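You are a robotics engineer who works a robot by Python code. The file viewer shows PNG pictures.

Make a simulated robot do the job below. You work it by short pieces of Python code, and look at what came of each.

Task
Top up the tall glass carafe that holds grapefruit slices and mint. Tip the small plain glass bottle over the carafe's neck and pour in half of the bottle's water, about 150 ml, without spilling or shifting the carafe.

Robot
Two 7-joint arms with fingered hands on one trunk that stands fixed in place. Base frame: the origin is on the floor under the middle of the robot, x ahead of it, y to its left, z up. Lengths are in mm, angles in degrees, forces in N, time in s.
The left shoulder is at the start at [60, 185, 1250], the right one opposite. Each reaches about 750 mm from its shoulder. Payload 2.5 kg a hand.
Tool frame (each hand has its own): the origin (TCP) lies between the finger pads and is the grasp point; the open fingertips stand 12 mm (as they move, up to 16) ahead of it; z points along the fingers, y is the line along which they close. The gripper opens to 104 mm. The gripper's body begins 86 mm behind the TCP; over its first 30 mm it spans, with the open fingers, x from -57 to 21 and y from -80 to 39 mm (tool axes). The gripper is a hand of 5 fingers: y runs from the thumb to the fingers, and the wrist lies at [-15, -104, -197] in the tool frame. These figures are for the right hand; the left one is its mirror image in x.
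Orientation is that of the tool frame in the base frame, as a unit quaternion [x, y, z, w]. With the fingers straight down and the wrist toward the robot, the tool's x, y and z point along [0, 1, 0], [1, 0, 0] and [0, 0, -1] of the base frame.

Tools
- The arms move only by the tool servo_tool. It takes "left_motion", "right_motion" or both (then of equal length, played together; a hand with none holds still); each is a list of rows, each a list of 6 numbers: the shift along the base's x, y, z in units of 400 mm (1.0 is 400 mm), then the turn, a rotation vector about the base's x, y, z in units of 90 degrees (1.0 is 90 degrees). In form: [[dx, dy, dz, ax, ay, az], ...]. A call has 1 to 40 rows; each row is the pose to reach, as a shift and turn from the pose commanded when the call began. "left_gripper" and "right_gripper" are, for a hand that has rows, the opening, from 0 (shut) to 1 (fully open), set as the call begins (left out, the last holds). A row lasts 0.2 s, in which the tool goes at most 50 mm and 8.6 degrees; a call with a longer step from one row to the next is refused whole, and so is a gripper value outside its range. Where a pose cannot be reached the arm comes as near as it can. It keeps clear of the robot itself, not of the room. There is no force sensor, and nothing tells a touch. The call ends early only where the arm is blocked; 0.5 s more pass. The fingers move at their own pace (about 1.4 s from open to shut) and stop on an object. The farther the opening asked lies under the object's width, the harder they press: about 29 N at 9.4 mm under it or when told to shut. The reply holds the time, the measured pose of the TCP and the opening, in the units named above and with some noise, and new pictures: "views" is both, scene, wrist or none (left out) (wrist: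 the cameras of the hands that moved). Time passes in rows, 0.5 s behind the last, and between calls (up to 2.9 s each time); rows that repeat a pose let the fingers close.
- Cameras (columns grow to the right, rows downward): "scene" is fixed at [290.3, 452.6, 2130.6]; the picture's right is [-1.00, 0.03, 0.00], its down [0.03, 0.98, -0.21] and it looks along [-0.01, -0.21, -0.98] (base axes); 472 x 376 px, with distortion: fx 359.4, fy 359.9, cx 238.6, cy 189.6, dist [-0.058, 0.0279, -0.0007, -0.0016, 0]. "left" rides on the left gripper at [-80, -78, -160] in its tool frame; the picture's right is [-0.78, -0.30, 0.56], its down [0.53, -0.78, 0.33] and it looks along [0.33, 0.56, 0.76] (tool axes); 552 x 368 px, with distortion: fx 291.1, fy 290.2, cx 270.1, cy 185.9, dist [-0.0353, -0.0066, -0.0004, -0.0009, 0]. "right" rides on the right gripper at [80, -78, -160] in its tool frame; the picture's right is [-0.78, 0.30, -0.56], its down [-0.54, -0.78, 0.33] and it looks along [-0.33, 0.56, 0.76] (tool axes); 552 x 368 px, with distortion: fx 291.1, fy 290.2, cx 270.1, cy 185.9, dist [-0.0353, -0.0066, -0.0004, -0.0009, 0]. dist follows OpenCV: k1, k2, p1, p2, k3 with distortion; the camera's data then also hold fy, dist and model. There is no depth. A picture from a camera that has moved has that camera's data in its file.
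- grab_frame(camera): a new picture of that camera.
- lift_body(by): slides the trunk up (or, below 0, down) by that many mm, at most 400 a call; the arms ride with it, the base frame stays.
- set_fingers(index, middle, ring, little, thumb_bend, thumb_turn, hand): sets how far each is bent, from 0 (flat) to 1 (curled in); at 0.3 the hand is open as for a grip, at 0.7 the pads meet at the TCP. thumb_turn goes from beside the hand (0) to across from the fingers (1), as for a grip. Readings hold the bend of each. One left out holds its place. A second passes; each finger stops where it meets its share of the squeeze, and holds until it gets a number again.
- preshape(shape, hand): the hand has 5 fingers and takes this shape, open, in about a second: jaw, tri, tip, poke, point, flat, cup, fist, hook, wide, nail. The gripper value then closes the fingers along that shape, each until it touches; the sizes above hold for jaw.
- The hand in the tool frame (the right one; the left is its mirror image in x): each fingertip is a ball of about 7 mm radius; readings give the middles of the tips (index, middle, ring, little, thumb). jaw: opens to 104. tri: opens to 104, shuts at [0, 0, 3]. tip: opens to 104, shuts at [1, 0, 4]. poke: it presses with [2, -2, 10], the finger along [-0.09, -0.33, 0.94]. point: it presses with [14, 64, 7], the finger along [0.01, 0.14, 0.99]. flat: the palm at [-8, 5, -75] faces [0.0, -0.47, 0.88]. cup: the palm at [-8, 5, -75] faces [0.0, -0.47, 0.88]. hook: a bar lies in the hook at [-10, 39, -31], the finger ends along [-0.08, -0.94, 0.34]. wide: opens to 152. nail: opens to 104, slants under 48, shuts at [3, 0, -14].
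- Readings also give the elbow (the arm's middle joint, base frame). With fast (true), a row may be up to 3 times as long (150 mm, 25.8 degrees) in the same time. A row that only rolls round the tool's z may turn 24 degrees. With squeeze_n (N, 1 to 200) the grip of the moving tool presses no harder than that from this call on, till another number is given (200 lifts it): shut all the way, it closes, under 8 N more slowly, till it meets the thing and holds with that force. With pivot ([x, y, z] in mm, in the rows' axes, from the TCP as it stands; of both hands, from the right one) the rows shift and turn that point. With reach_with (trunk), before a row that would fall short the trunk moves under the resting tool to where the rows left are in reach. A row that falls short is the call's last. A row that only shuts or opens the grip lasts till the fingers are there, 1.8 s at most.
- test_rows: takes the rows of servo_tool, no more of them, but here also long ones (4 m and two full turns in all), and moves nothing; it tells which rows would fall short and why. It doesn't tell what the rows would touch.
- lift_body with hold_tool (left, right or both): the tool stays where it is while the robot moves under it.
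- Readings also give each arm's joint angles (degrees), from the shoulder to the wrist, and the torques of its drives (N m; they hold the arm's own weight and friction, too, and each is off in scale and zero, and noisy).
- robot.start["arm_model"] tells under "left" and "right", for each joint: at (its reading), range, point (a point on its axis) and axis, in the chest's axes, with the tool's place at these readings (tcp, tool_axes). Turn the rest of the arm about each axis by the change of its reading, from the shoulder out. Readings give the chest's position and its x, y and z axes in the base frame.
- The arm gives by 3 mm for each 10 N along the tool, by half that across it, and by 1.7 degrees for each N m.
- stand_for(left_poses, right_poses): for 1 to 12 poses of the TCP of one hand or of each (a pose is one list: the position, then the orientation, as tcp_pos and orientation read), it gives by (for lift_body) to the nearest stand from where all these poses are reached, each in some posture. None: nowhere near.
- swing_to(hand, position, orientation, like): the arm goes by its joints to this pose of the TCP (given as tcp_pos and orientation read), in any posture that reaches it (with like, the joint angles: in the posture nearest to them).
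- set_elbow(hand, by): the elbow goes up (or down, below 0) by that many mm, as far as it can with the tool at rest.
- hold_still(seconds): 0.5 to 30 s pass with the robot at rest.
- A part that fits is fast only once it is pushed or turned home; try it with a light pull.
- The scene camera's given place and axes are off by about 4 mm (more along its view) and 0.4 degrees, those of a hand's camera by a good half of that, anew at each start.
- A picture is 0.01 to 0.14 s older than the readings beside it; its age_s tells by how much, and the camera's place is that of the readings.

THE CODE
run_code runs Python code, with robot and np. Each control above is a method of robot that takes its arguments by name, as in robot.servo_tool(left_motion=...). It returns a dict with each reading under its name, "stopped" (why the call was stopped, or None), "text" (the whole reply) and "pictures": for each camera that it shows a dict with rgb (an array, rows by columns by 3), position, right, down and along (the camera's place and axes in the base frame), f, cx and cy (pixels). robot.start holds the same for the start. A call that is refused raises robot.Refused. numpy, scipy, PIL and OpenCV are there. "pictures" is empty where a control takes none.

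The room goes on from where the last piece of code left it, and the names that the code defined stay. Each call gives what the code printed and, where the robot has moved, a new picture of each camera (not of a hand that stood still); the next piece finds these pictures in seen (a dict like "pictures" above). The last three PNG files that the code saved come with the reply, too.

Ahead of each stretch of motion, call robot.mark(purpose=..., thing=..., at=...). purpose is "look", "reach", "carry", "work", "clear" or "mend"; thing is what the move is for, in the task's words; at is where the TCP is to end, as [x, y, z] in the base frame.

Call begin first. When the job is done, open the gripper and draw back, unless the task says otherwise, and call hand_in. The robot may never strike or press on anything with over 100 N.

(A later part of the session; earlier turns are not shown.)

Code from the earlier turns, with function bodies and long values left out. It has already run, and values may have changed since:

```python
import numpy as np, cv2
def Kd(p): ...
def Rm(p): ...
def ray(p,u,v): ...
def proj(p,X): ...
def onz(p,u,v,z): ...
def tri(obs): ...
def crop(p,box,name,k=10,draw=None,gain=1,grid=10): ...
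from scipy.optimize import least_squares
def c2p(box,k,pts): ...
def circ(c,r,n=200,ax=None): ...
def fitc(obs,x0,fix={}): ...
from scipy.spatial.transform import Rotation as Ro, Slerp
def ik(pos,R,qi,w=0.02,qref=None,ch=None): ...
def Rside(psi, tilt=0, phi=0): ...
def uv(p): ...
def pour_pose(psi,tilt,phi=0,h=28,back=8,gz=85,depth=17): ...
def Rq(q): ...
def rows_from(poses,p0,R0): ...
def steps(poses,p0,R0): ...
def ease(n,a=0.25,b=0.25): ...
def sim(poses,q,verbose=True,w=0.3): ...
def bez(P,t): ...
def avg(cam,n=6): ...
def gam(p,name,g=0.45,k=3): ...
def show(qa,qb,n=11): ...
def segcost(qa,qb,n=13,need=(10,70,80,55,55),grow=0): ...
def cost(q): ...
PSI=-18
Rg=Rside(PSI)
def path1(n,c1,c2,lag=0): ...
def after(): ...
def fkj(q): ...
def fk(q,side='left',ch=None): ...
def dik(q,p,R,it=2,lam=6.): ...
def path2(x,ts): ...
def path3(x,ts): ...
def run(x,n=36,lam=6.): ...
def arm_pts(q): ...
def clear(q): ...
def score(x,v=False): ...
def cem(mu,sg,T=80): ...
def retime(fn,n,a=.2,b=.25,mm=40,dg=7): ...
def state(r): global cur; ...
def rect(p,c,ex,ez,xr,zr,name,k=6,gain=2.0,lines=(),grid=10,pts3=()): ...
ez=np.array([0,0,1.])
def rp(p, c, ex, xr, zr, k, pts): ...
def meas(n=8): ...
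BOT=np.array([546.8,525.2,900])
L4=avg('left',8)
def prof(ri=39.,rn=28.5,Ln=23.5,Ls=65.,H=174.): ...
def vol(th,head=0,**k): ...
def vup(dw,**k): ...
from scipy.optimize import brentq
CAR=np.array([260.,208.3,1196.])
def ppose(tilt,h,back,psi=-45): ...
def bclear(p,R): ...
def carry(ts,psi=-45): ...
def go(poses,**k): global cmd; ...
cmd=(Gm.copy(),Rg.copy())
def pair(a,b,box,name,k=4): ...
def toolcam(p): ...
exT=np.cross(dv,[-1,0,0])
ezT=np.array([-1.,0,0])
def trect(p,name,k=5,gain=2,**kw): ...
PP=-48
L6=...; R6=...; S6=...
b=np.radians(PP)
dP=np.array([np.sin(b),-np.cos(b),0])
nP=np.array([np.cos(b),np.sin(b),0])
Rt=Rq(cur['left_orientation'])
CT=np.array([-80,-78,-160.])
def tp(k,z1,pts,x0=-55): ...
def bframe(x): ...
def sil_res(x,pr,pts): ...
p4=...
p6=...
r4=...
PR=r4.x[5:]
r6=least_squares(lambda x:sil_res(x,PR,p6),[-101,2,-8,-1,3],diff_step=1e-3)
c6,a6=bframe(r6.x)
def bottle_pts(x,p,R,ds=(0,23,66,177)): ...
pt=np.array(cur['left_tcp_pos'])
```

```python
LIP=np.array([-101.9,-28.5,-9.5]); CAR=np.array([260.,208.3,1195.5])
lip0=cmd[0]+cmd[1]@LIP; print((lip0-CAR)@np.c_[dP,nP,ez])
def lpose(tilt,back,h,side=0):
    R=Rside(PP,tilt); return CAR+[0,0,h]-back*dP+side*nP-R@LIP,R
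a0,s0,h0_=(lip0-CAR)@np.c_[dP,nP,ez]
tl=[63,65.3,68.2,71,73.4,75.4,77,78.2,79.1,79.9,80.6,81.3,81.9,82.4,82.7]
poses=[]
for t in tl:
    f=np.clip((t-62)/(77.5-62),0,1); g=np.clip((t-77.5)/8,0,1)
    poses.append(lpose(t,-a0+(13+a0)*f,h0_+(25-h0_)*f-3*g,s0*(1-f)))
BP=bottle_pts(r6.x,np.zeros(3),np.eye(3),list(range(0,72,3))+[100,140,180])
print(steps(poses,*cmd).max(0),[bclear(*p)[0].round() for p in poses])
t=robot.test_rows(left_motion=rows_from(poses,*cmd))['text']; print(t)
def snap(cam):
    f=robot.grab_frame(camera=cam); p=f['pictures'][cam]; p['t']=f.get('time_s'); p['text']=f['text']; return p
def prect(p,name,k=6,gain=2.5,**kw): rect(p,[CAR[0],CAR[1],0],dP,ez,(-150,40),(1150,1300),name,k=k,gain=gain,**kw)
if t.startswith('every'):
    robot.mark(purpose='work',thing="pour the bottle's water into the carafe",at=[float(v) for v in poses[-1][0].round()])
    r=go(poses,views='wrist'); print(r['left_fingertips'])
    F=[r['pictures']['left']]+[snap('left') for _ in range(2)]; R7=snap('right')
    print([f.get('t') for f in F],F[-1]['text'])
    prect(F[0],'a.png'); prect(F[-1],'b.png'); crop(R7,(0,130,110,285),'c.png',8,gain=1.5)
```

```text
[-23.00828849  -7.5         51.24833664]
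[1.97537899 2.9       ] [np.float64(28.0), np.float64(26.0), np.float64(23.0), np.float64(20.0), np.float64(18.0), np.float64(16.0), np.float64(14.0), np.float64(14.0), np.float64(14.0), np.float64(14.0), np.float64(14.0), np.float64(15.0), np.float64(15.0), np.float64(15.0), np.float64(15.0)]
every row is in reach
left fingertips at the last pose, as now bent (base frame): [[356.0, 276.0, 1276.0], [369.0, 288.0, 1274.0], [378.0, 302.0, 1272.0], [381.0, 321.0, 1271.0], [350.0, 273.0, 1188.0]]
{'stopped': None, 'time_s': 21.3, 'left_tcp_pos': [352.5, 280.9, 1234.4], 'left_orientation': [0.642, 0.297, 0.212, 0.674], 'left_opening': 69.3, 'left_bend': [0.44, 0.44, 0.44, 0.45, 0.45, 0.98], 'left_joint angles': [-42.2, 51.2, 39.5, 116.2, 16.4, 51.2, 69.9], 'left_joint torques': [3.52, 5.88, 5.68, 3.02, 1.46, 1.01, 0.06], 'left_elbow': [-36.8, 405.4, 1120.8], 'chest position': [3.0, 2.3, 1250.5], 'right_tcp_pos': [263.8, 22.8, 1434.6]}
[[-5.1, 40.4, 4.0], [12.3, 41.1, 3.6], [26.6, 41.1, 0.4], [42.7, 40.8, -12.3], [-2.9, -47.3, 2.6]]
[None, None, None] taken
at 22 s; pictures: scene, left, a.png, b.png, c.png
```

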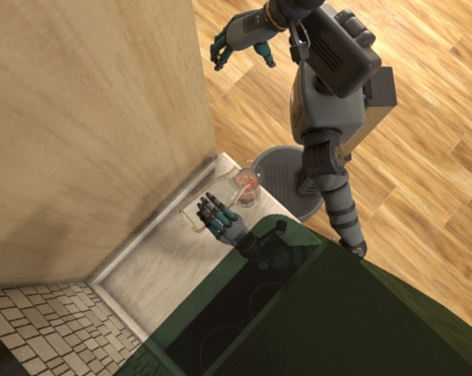

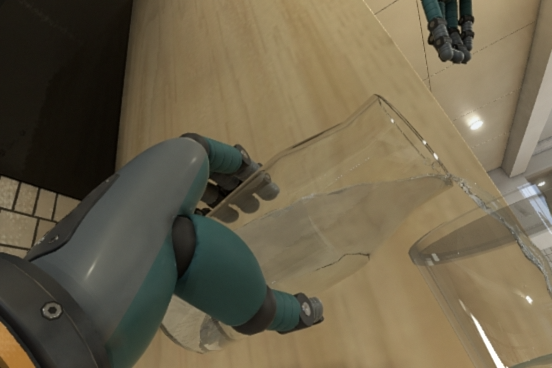

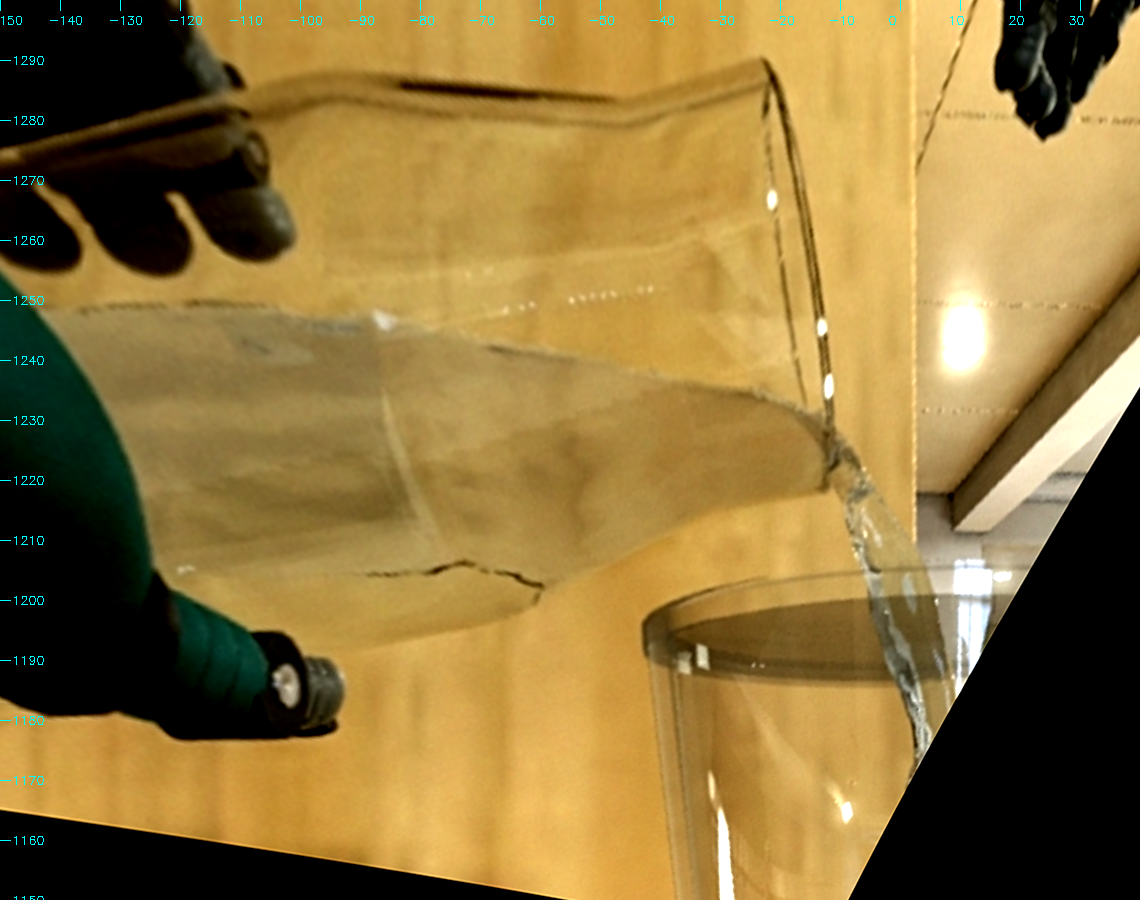

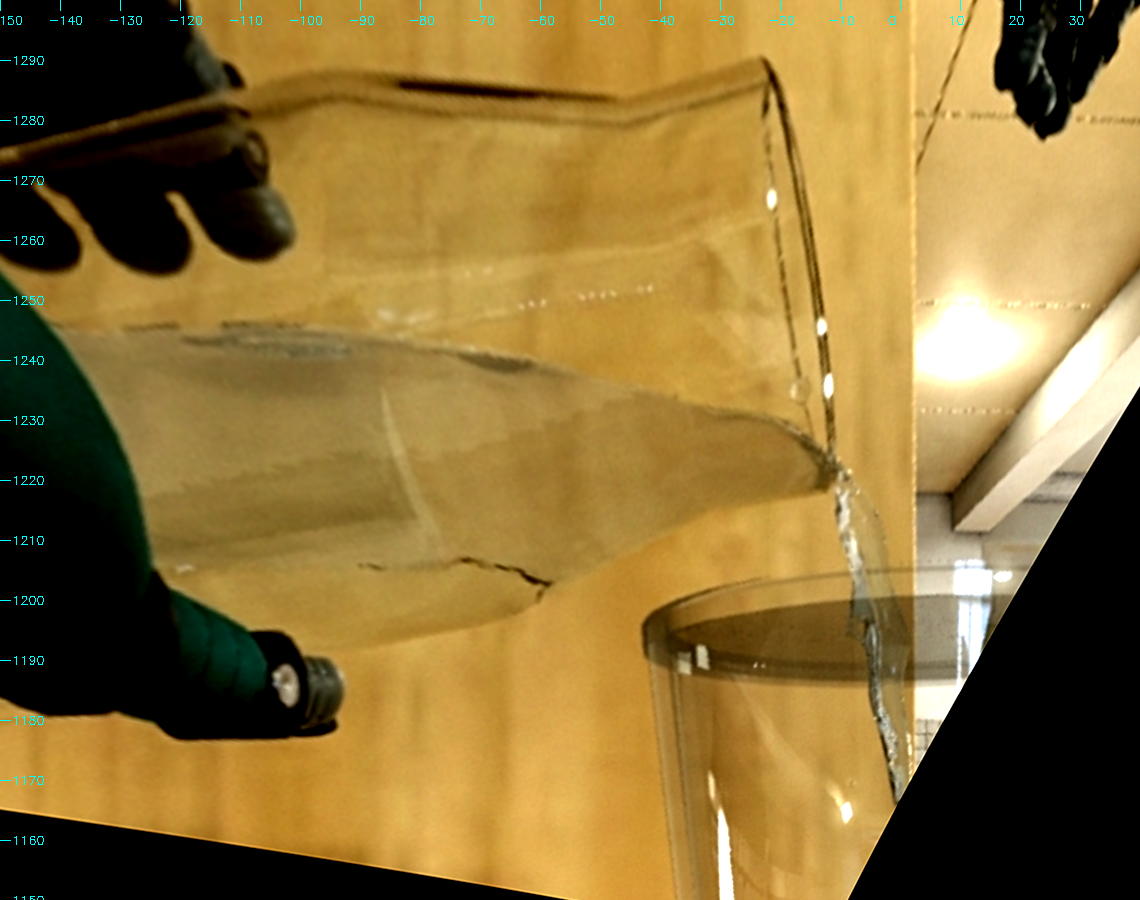

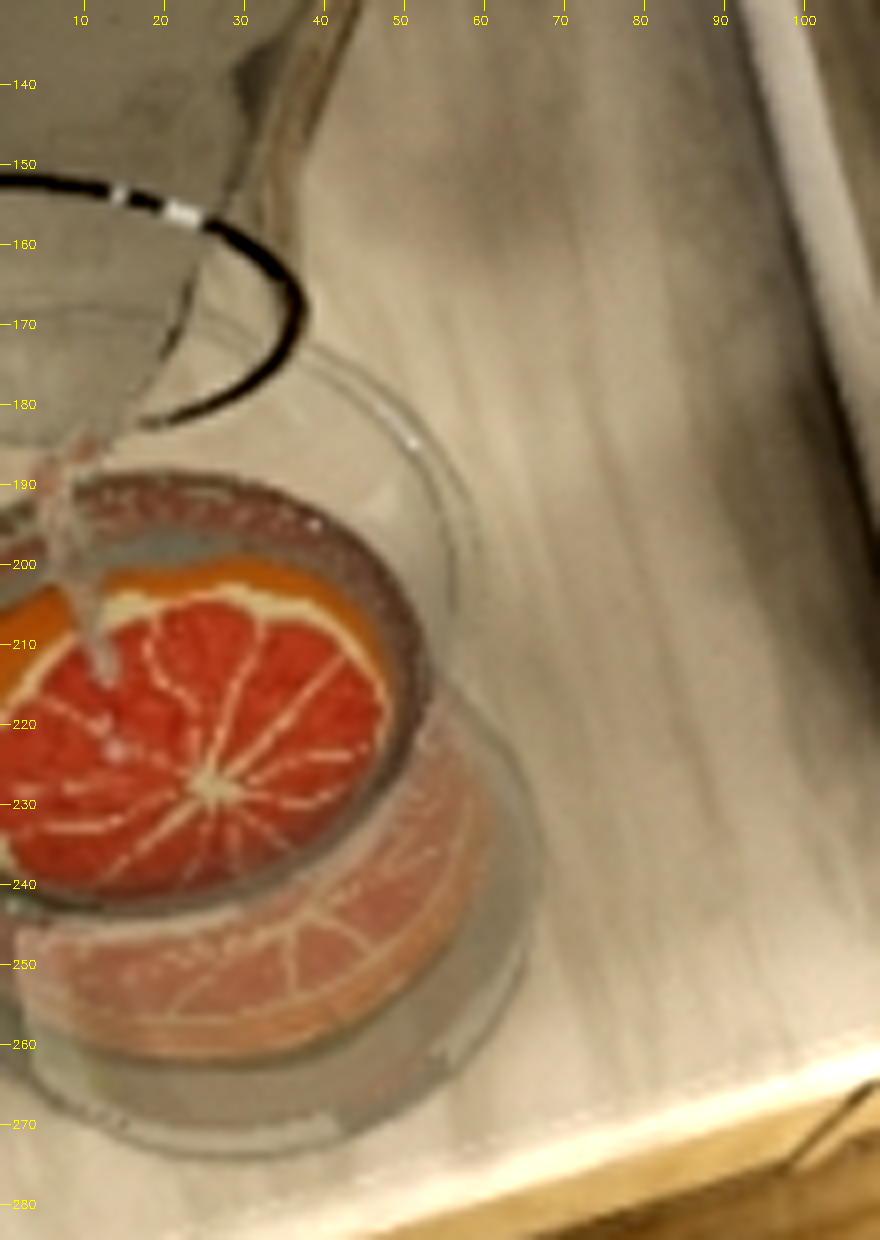

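```python
L8=snap('left'); R8=snap('right')
prect(L8,'a.png'); rect(toolcam(L8),[0,0,-2],exT,ezT,(-55,55),(20,115),'b.png',k=12,gain=3); crop(R8,(0,130,110,285),'c.png',8,gain=1.5)
```

```text
at 25 s; pictures: a.png, b.png, c.png
```

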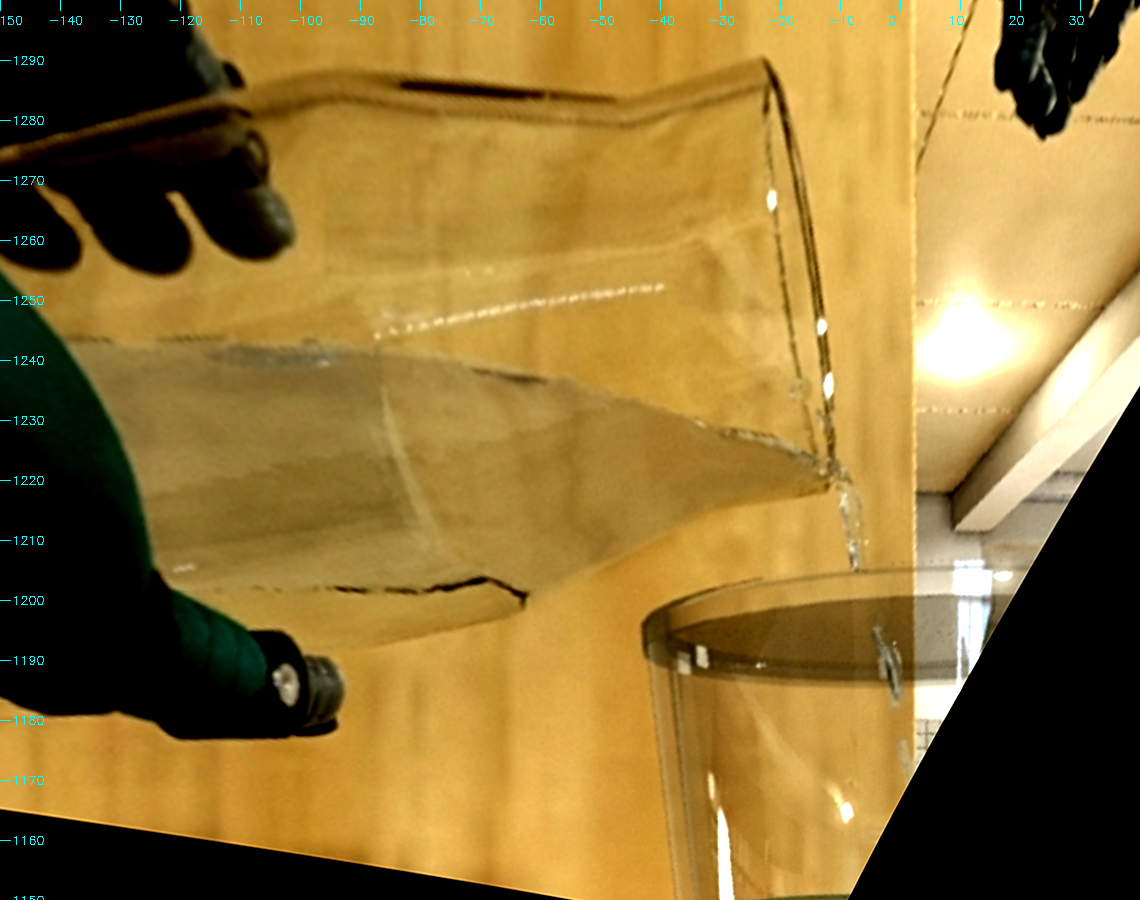

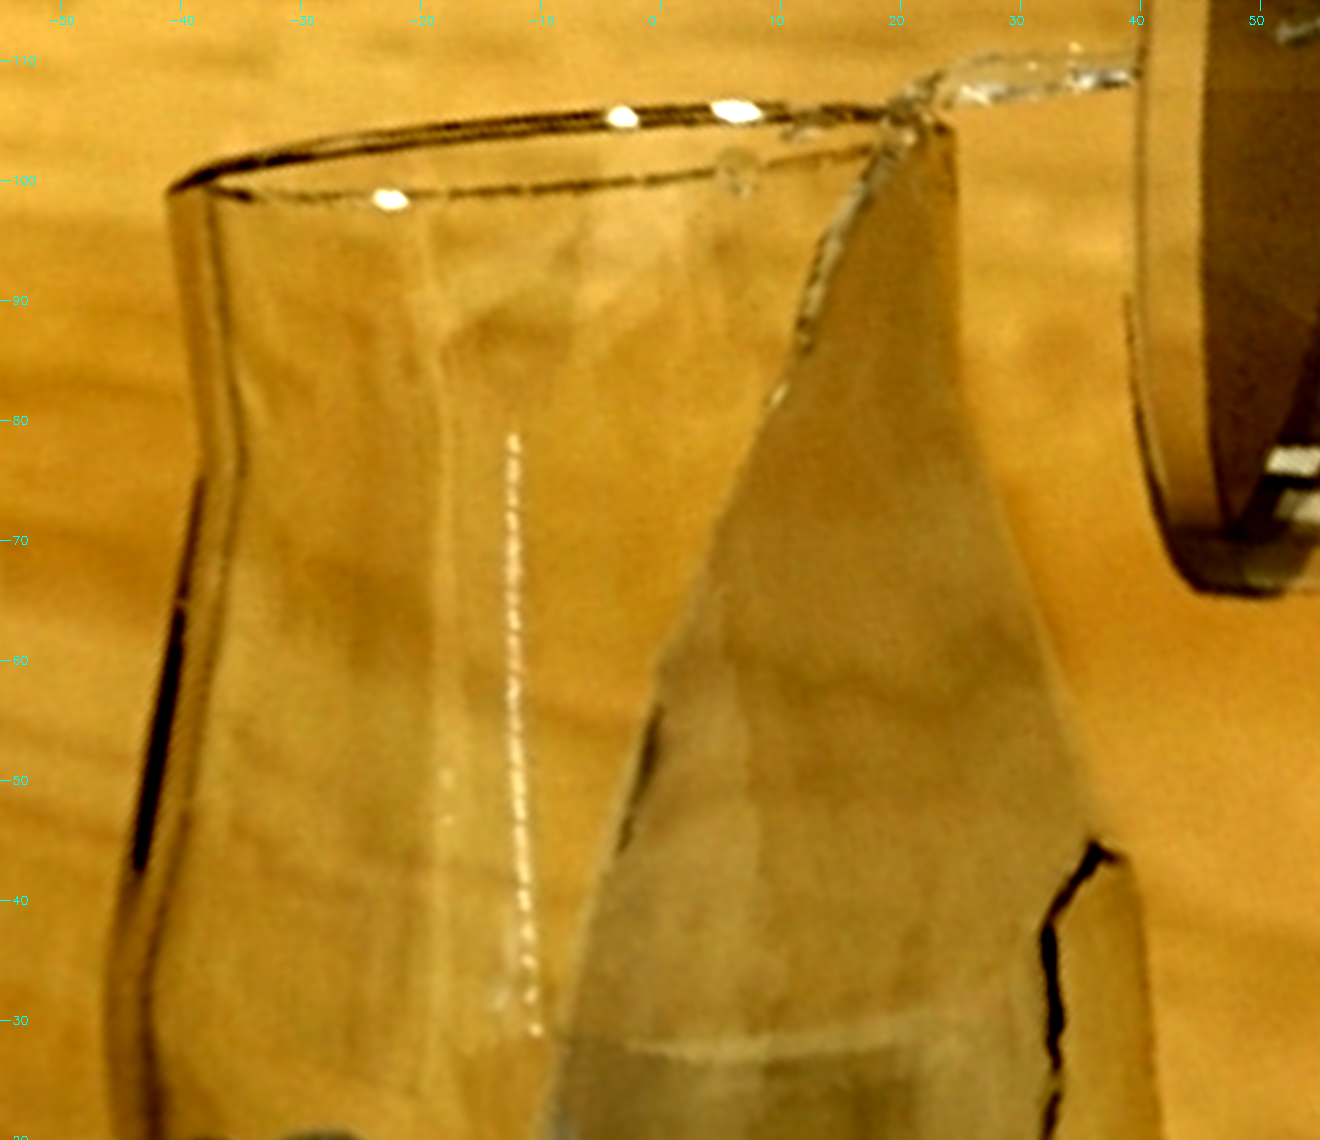

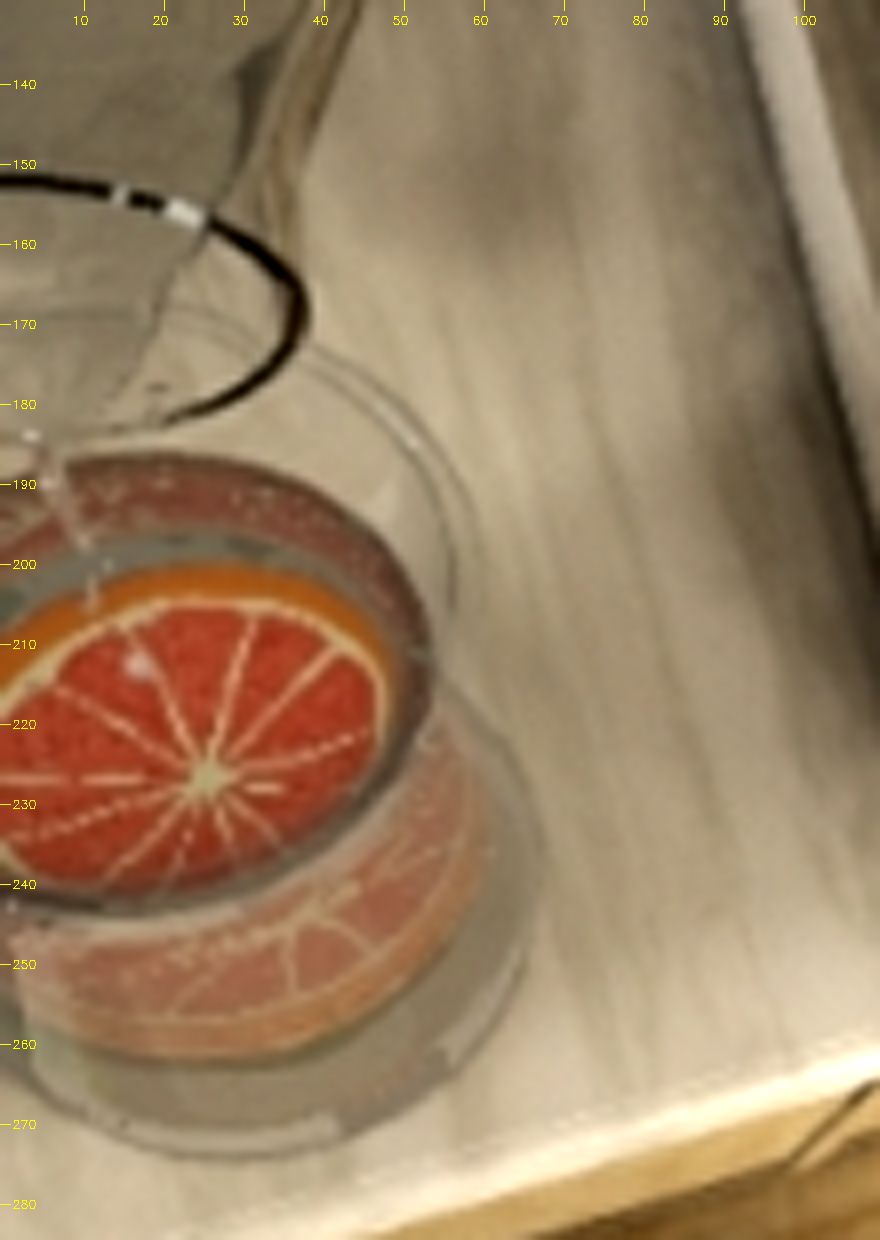

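```python
L9=snap('left'); R9=snap('right')
p8=np.vstack([tp(12,115,[(165,191),(955,127),(640,106),(400,128),(820,101),(198,430),(965,400),(104,1000),(108,1130),(1152,1000)])])
rect(toolcam(L9),[0,0,-2],exT,ezT,(-55,55),(-130,30),'a.png',k=8,gain=1.6)
prect(L9,'b.png')
rect(L9,[CAR[0],CAR[1],0],dP,ez,(-55,15),(1120,1230),'c.png',k=10,gain=2.5)
print(L9['position'],(L9['position']-CAR)@np.c_[dP,nP,ez])
r8=least_squares(lambda x:sil_res(x,PR,p8),r6.x,diff_step=1e-3); print(r8.x.round(2),r8.fun.round(1))
```

```text
[ 179.6  337.5 1166.3] [ -26.70283037 -149.8124122   -29.2       ]
[-101.56    5.     -9.66   -2.96    3.91] [ 0.2  0.1  0.  -0.1  0.  -0.3 -0.1  0.2 -0.   0.1]
at 28 s; pictures: a.png, b.png, c.png
```

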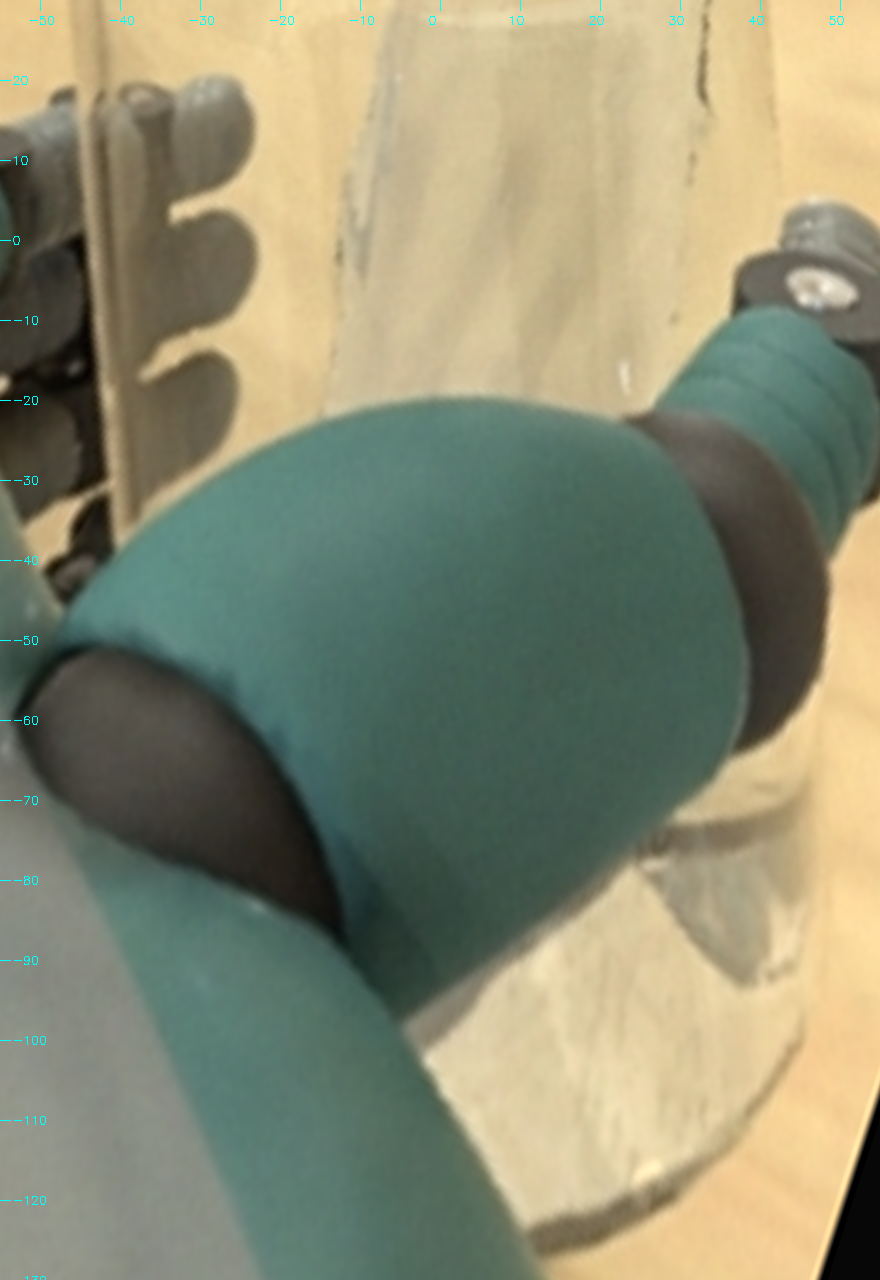

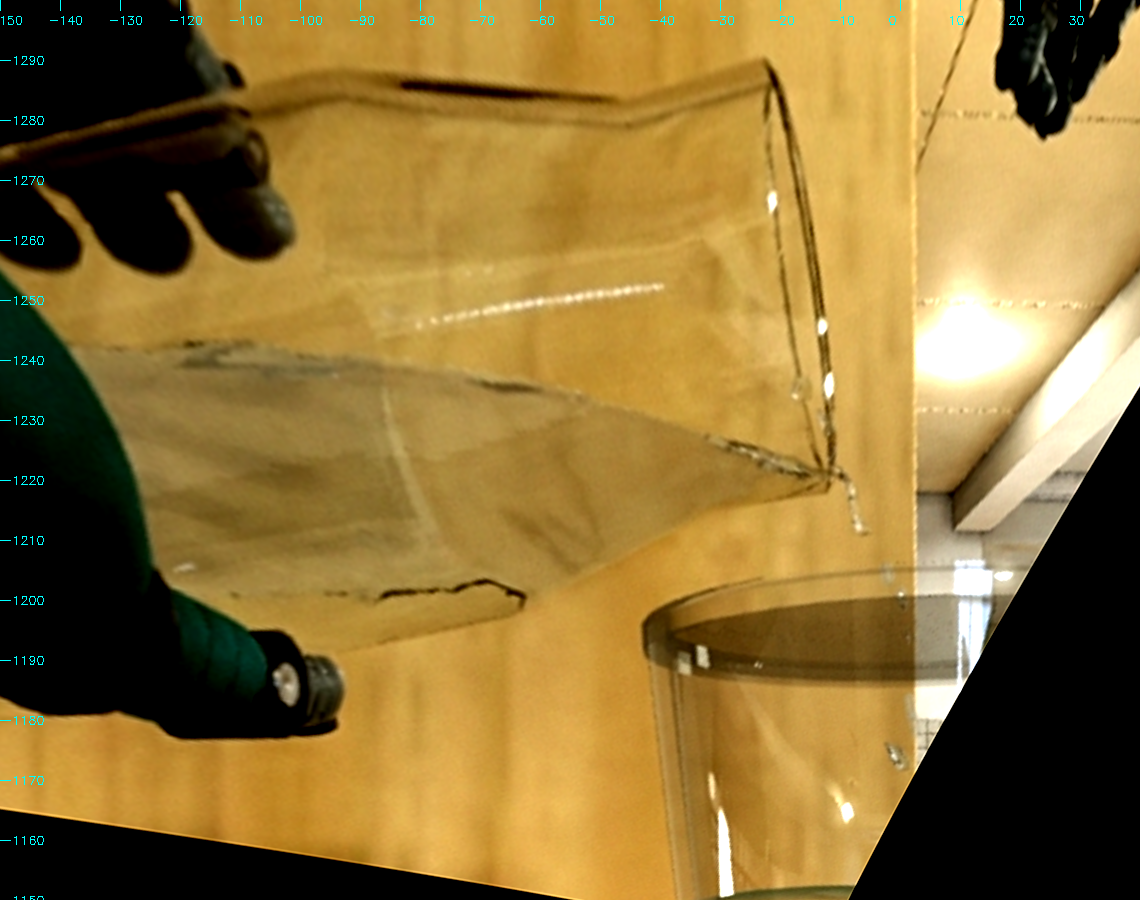

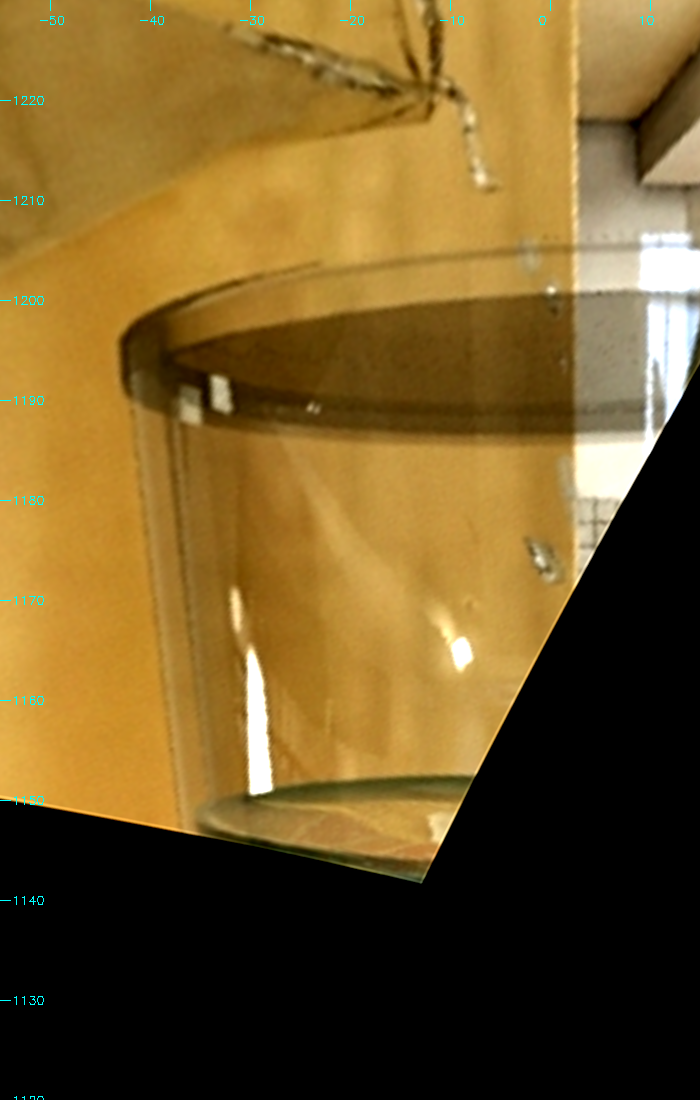

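```python
KB=dict(rn=28.7,H=176.5)
V0=vup(113.3,**KB); print('V0',V0,'now',vol(79.7,1.3,**KB),[(t,round(vol(t,2.2,**KB)),round(vol(t,1.3,**KB))) for t in(84,84.5,85,85.5)])
poses=[lpose(82.7+5.2*f,13,23.05-3*f) for f in ease(10,.15,.25)]
print(steps(poses,*cmd).max(0),bclear(*poses[-1]))
robot.mark(purpose='work',thing="pour the bottle's water into the carafe",at=[float(v) for v in poses[-1][0].round()])
r=go(poses,views='wrist')
prect(r['pictures']['left'],'a.png')
```

```text
V0 301.0368328449348 now 246.28764116547492 [(84, 170, 160), (84.5, 160, 151), (85, 151, 141), (85.5, 142, 132)]
[0.7835824  0.60843719] [ 15.62461762 108.88861483 293.00595125]
{'stopped': None, 'time_s': 30.1, 'left_tcp_pos': [352.0, 277.6, 1241.1], 'left_orientation': [0.654, 0.266, 0.243, 0.665], 'left_opening': 69.3, 'left_bend': [0.44, 0.44, 0.44, 0.45, 0.45, 0.98], 'left_joint angles': [-40.3, 52.3, 39.5, 115.0, 14.9, 53.5, 68.0], 'left_joint torques': [3.3, 5.21, 5.46, 3.25, 1.37, 0.67, 0.02], 'left_elbow': [-29.4, 403.0, 1120.7], 'chest position': [2.9, 2.4, 1250.5], 'right_tcp_pos': [263.7, 22.9, 1434.6]}
at 30 s; pictures: scene, left, a.png
```

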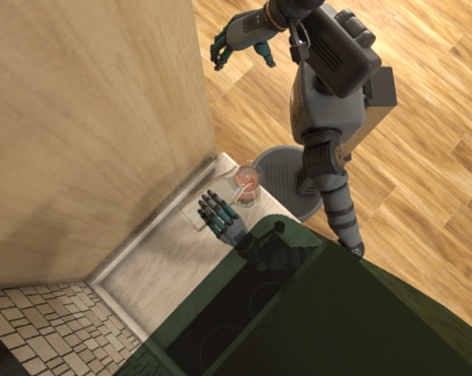

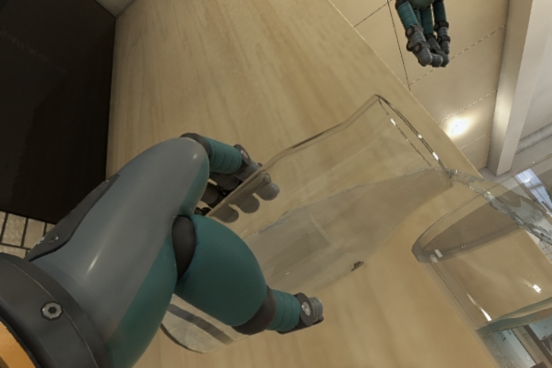

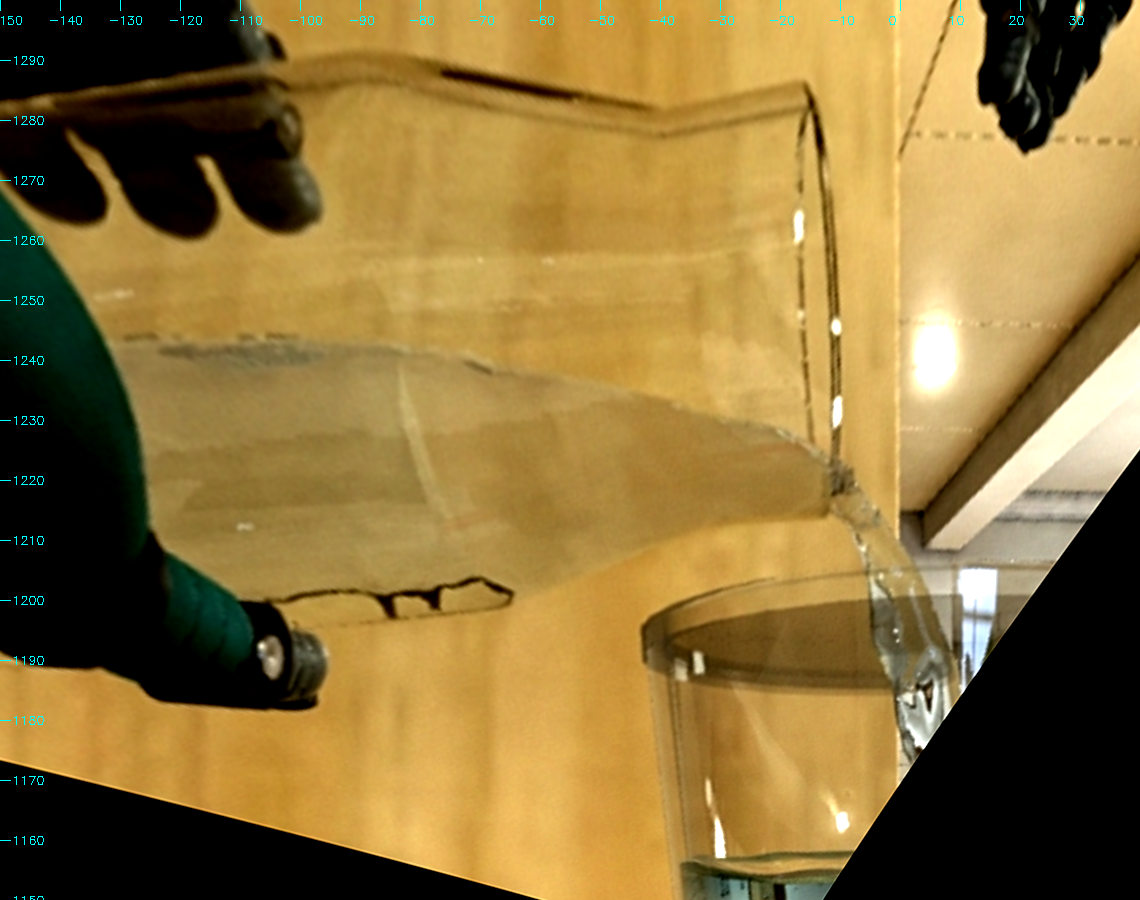

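```python
L10=snap('left')
prect(L10,'a.png'); rect(toolcam(L10),[0,0,-2],exT,ezT,(-55,55),(20,115),'b.png',k=12,gain=3)
rect(L10,[CAR[0],CAR[1],0],dP,ez,(-55,15),(1120,1230),'c.png',k=10,gain=2.5)
print((L10['position']-CAR)@np.c_[dP,nP,ez],'tool tilt',np.degrees(np.arccos(-(Rm(L10).T@Rm(toolcam(L10)))[2,0])))
```

```text
[ -31.48206231 -149.14238081  -31.8       ] tool tilt 87.98097816248769
at 33 s; pictures: a.png, b.png, c.png
```

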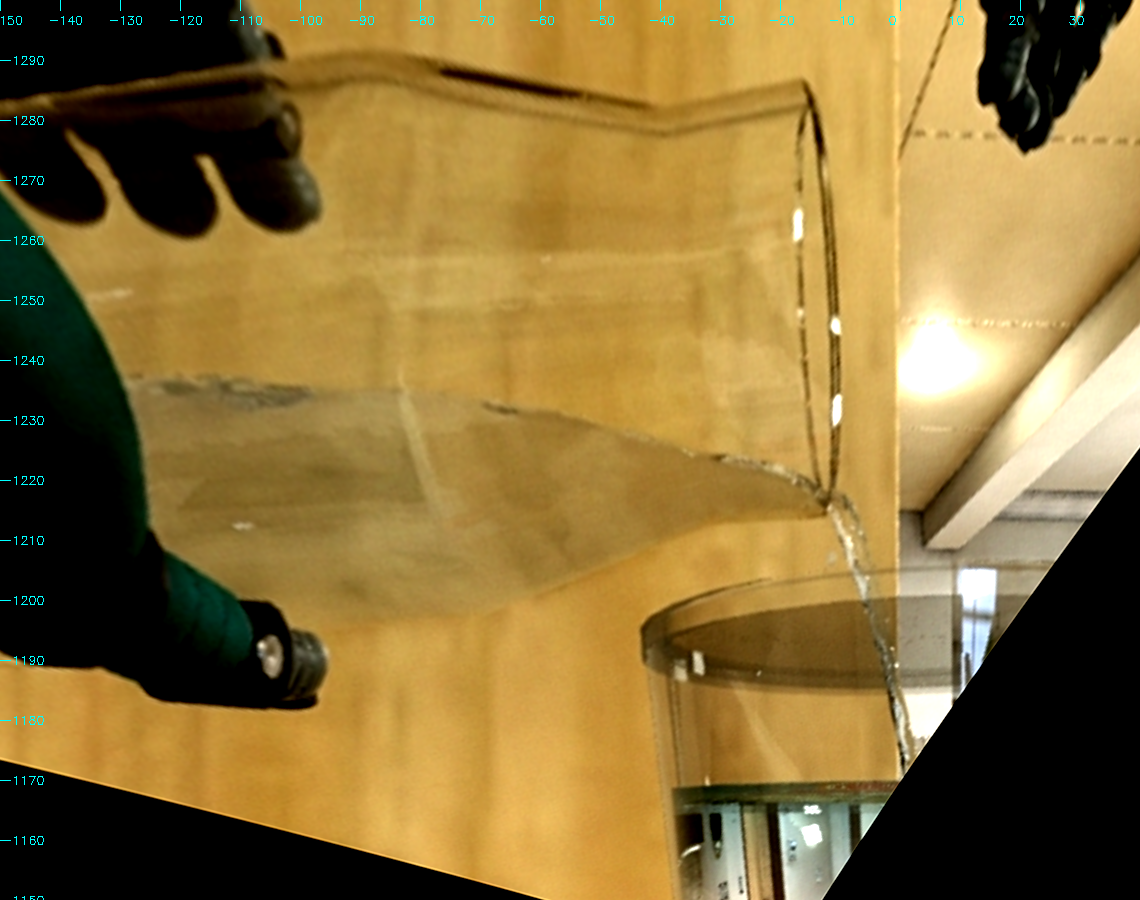

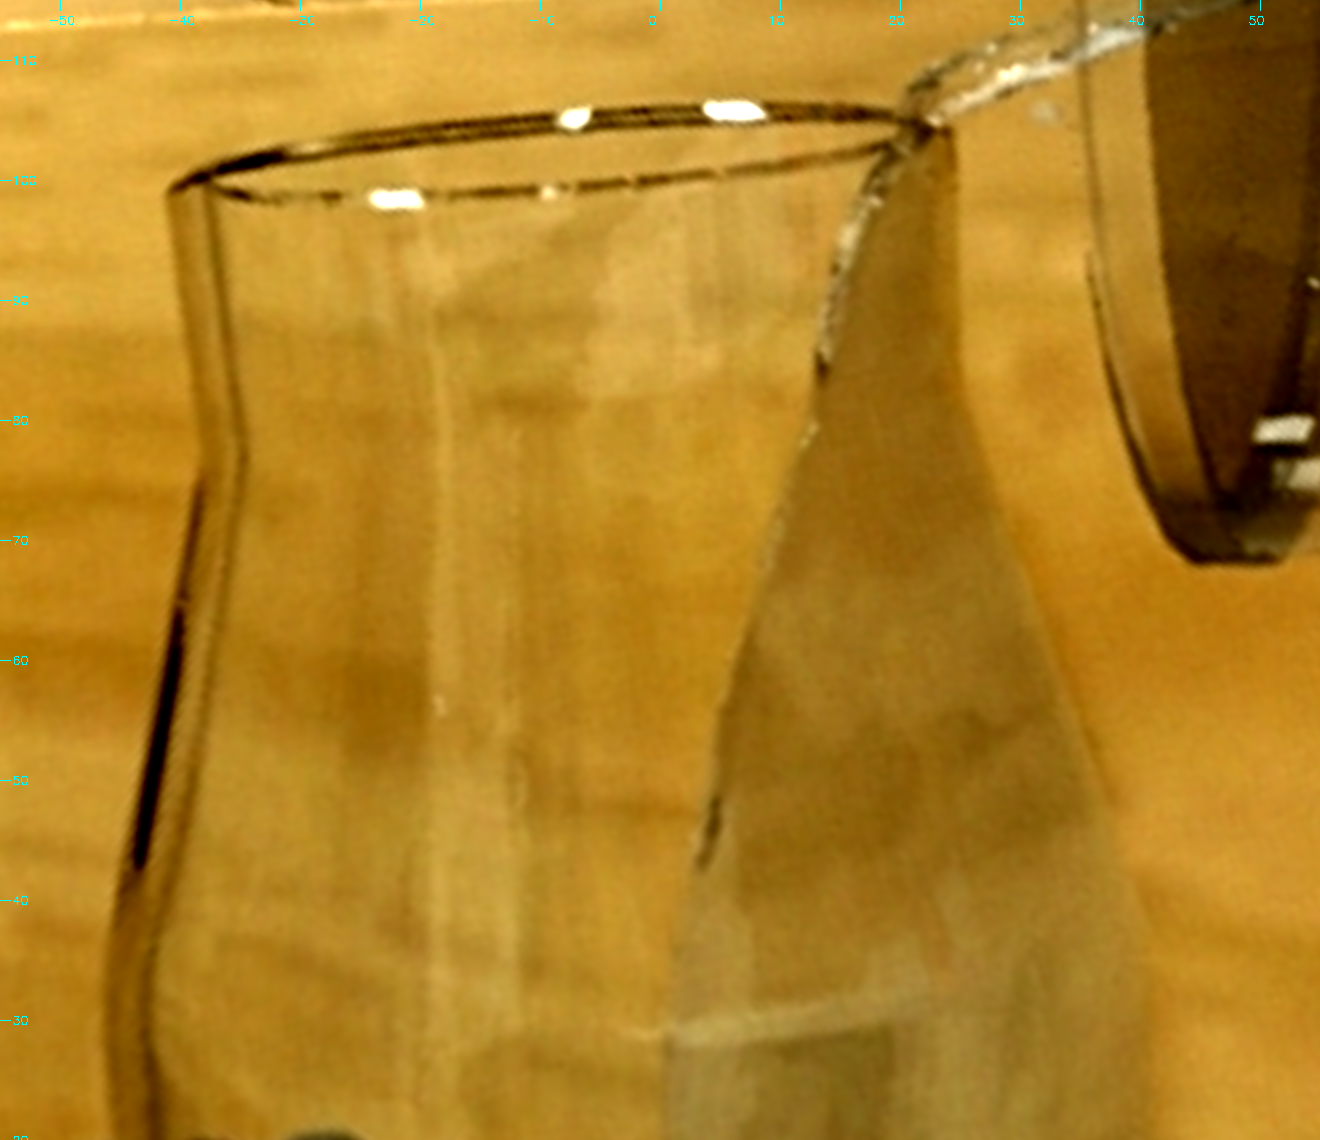

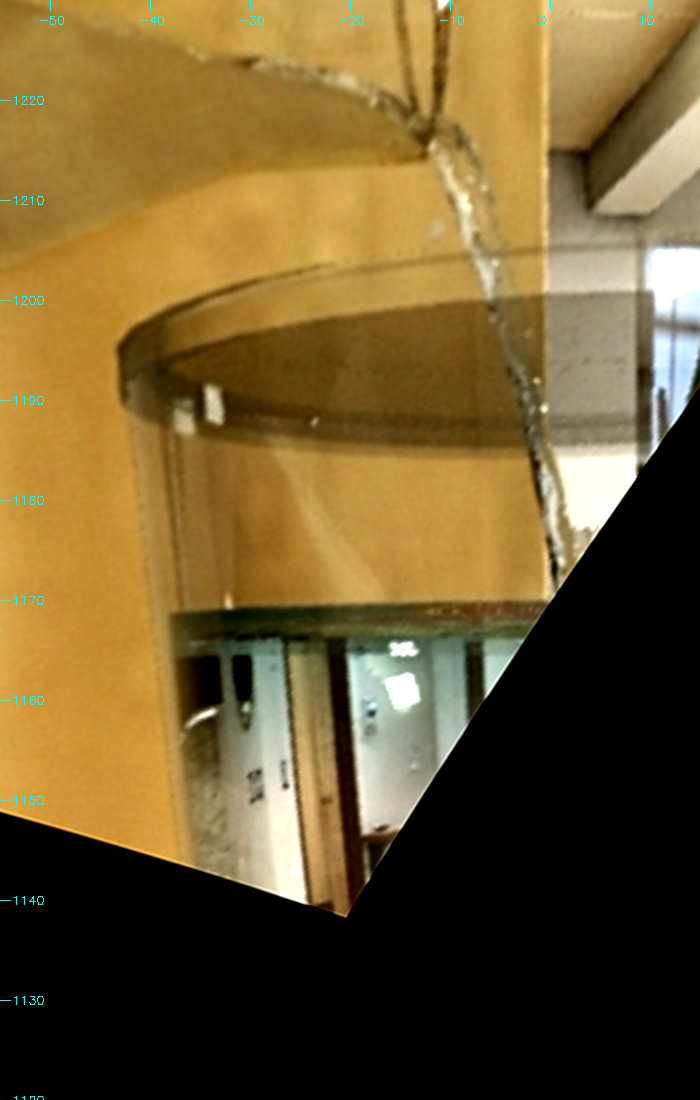

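```python
def place_pose(x,h):
    c,ax=bframe(x); w=Rg@ax; v=np.cross(w,[0,0,-1.]); Rc=Ro.from_rotvec(v/np.linalg.norm(v)*np.arcsin(np.linalg.norm(v))).as_matrix()@Rg
    return BOT+[0,0,h]-Rc@(c+ax*PR[3]),Rc
ph,Rh=place_pose(r8.x,35)
def back(ts):
    out=[]; pa,Ra=lpose(62,24,52); corr=Ro.from_matrix(Rg.T@Rh).as_rotvec()
    for t in ts:
        if t<0.3:
            f=t/0.3; tl=87.9+(62-87.9)*f
            out.append(lpose(tl,13+11*f**3,20.05+(52-20.05)*f**1.7))
        else:
            f=(t-0.3)/0.7; u=1-f
            p=bez([ph,ph+[-18,-16,90],pa+[75,80,-12],pa],u)
            tl=62*np.clip((u-0.3)/0.7,0,1)**1.5; ps_=PSI+(PP-PSI)*min(1,u/0.85)
            out.append((p,Rside(ps_,tl)@Ro.from_rotvec(corr*f).as_matrix()))
    return out
ts=np.linspace(0,1,401); ps=back(ts); st=steps(ps[1:],*ps[0])
dgs=np.interp(ts[1:],[0,0.3,0.45],[3.2,4.5,7])
c=np.r_[0,np.cumsum(np.hypot(st[:,0]/38,st[:,1]/dgs))]; c/=c[-1]
poses=back(np.interp(ease(30,.06,.25),c,ts))
BP=bottle_pts(r8.x,np.zeros(3),np.eye(3),list(range(0,72,3))+[100,140,180])
st=steps(poses,*cmd); cl=np.array([bclear(*p) for p in poses]); print(st.round(1).T,cl.round().T,ph)
q=np.array(cur['left_joint angles']); C=[]
for p,R in poses:
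    q,e=dik(q,p,R,it=4); C.append(clear(q)[0])
C=np.array(C); print(C.min(0).round(),q.round(),fk(q)[2][3].round())
t=robot.test_rows(left_motion=rows_from(poses,*cmd))['text']; print(t)
if not(t.startswith('every') and cl[:,0].min()>10 and C[:,2].min()>20 and st[:,0].max()<48 and st[:,1].max()<8.4):
    poses=back([0.03,0.07,0.11,0.14]); print('only tipping back')
robot.mark(purpose='carry',thing='small plain glass bottle',at=[float(v) for v in poses[-1][0].round()])
r=go(poses); print(r['left_fingertips'])
L11=avg('left',6); R11=avg('right',6)
rect(toolcam(L11),[0,0,-2],exT,ezT,(-55,55),(20,115),'a.png',k=12,gain=2)
rect(toolcam(L11),[0,0,-2],exT,ezT,(-55,55),(-130,30),'b.png',k=8,gain=1.6)
crop(R11,(0,130,110,285),'c.png',8,gain=1.5)
```

```text
[[ 1.9  3.9  3.5  2.9  2.4  1.9  1.8  2.3  5.6 10.5 11.8 13.3 15.  16.1
  17.7 18.6 19.5 20.4 21.3 22.3 23.3 24.6 26.3 27.8 26.3 22.9 18.6 13.7
   8.3  2.8]
 [ 1.1  2.6  3.   3.1  3.2  3.4  3.5  3.7  3.8  3.9  4.1  4.4  4.6  4.8
   5.   4.9  4.8  4.7  4.5  4.4  4.2  3.9  3.5  2.7  2.5  2.4  2.1  1.6
   1.   0.4]] [[ 16.  15.  15.  16.  17.  19.  23.  27.  33.  43.  54.  66.  80.  95.
  112. 130. 148. 168. 188. 204. 222. 241. 261. 280. 297. 311. 320. 326.
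  329. 329.]
 [108. 108. 108. 108. 108. 108. 108. 108. 108. 108. 109. 110. 112. 114.
  117. 120. 123. 126. 128. 131. 133. 135. 137. 140. 142. 144. 145. 146.
  146. 146.]
 [288. 281. 274. 268. 262. 257. 253. 250. 247. 243. 238. 232. 226. 220.
  213. 206. 198. 189. 180. 170. 159. 146. 131. 111.  92.  74.  58.  46.
   38.  35.]] [ 549.4591209   524.60438102 1013.11034006]
[313.  32.  33.   0.  57.] [ 8. 49. -3. 61. 45. 12. 91.] [ 104.  388. 1076.]
every row is in reach
left fingertips at the last pose, as now bent (base frame): [[566.0, 561.0, 1019.0], [565.0, 563.0, 1003.0], [560.0, 565.0, 988.0], [548.0, 570.0, 973.0], [537.0, 478.0, 1013.0]]
{'stopped': None, 'time_s': 42.6, 'left_tcp_pos': [548.5, 523.8, 1012.6], 'left_orientation': [0.131, 0.721, -0.09, 0.675], 'left_opening': 69.4, 'left_bend': [0.43, 0.43, 0.44, 0.45, 0.45, 0.98], 'left_joint angles': [5.7, 47.9, 0.4, 63.7, 44.2, 10.1, 89.7], 'left_joint torques': [7.94, 10.59, 4.93, 4.57, 0.16, 2.13, 0.13], 'left_elbow': [96.5, 387.0, 1069.7], 'chest position': [3.5, 2.6, 1251.0], 'right_tcp_pos': [263.8, 22.7, 1434.7]}
[[-5.2, 42.1, 3.8], [12.1, 42.2, 4.4], [27.7, 40.9, 0.6], [43.2, 42.3, -12.4], [-3.8, -46.4, 2.4]]
at 43 s; pictures: scene, left, a.png, b.png, c.png
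```

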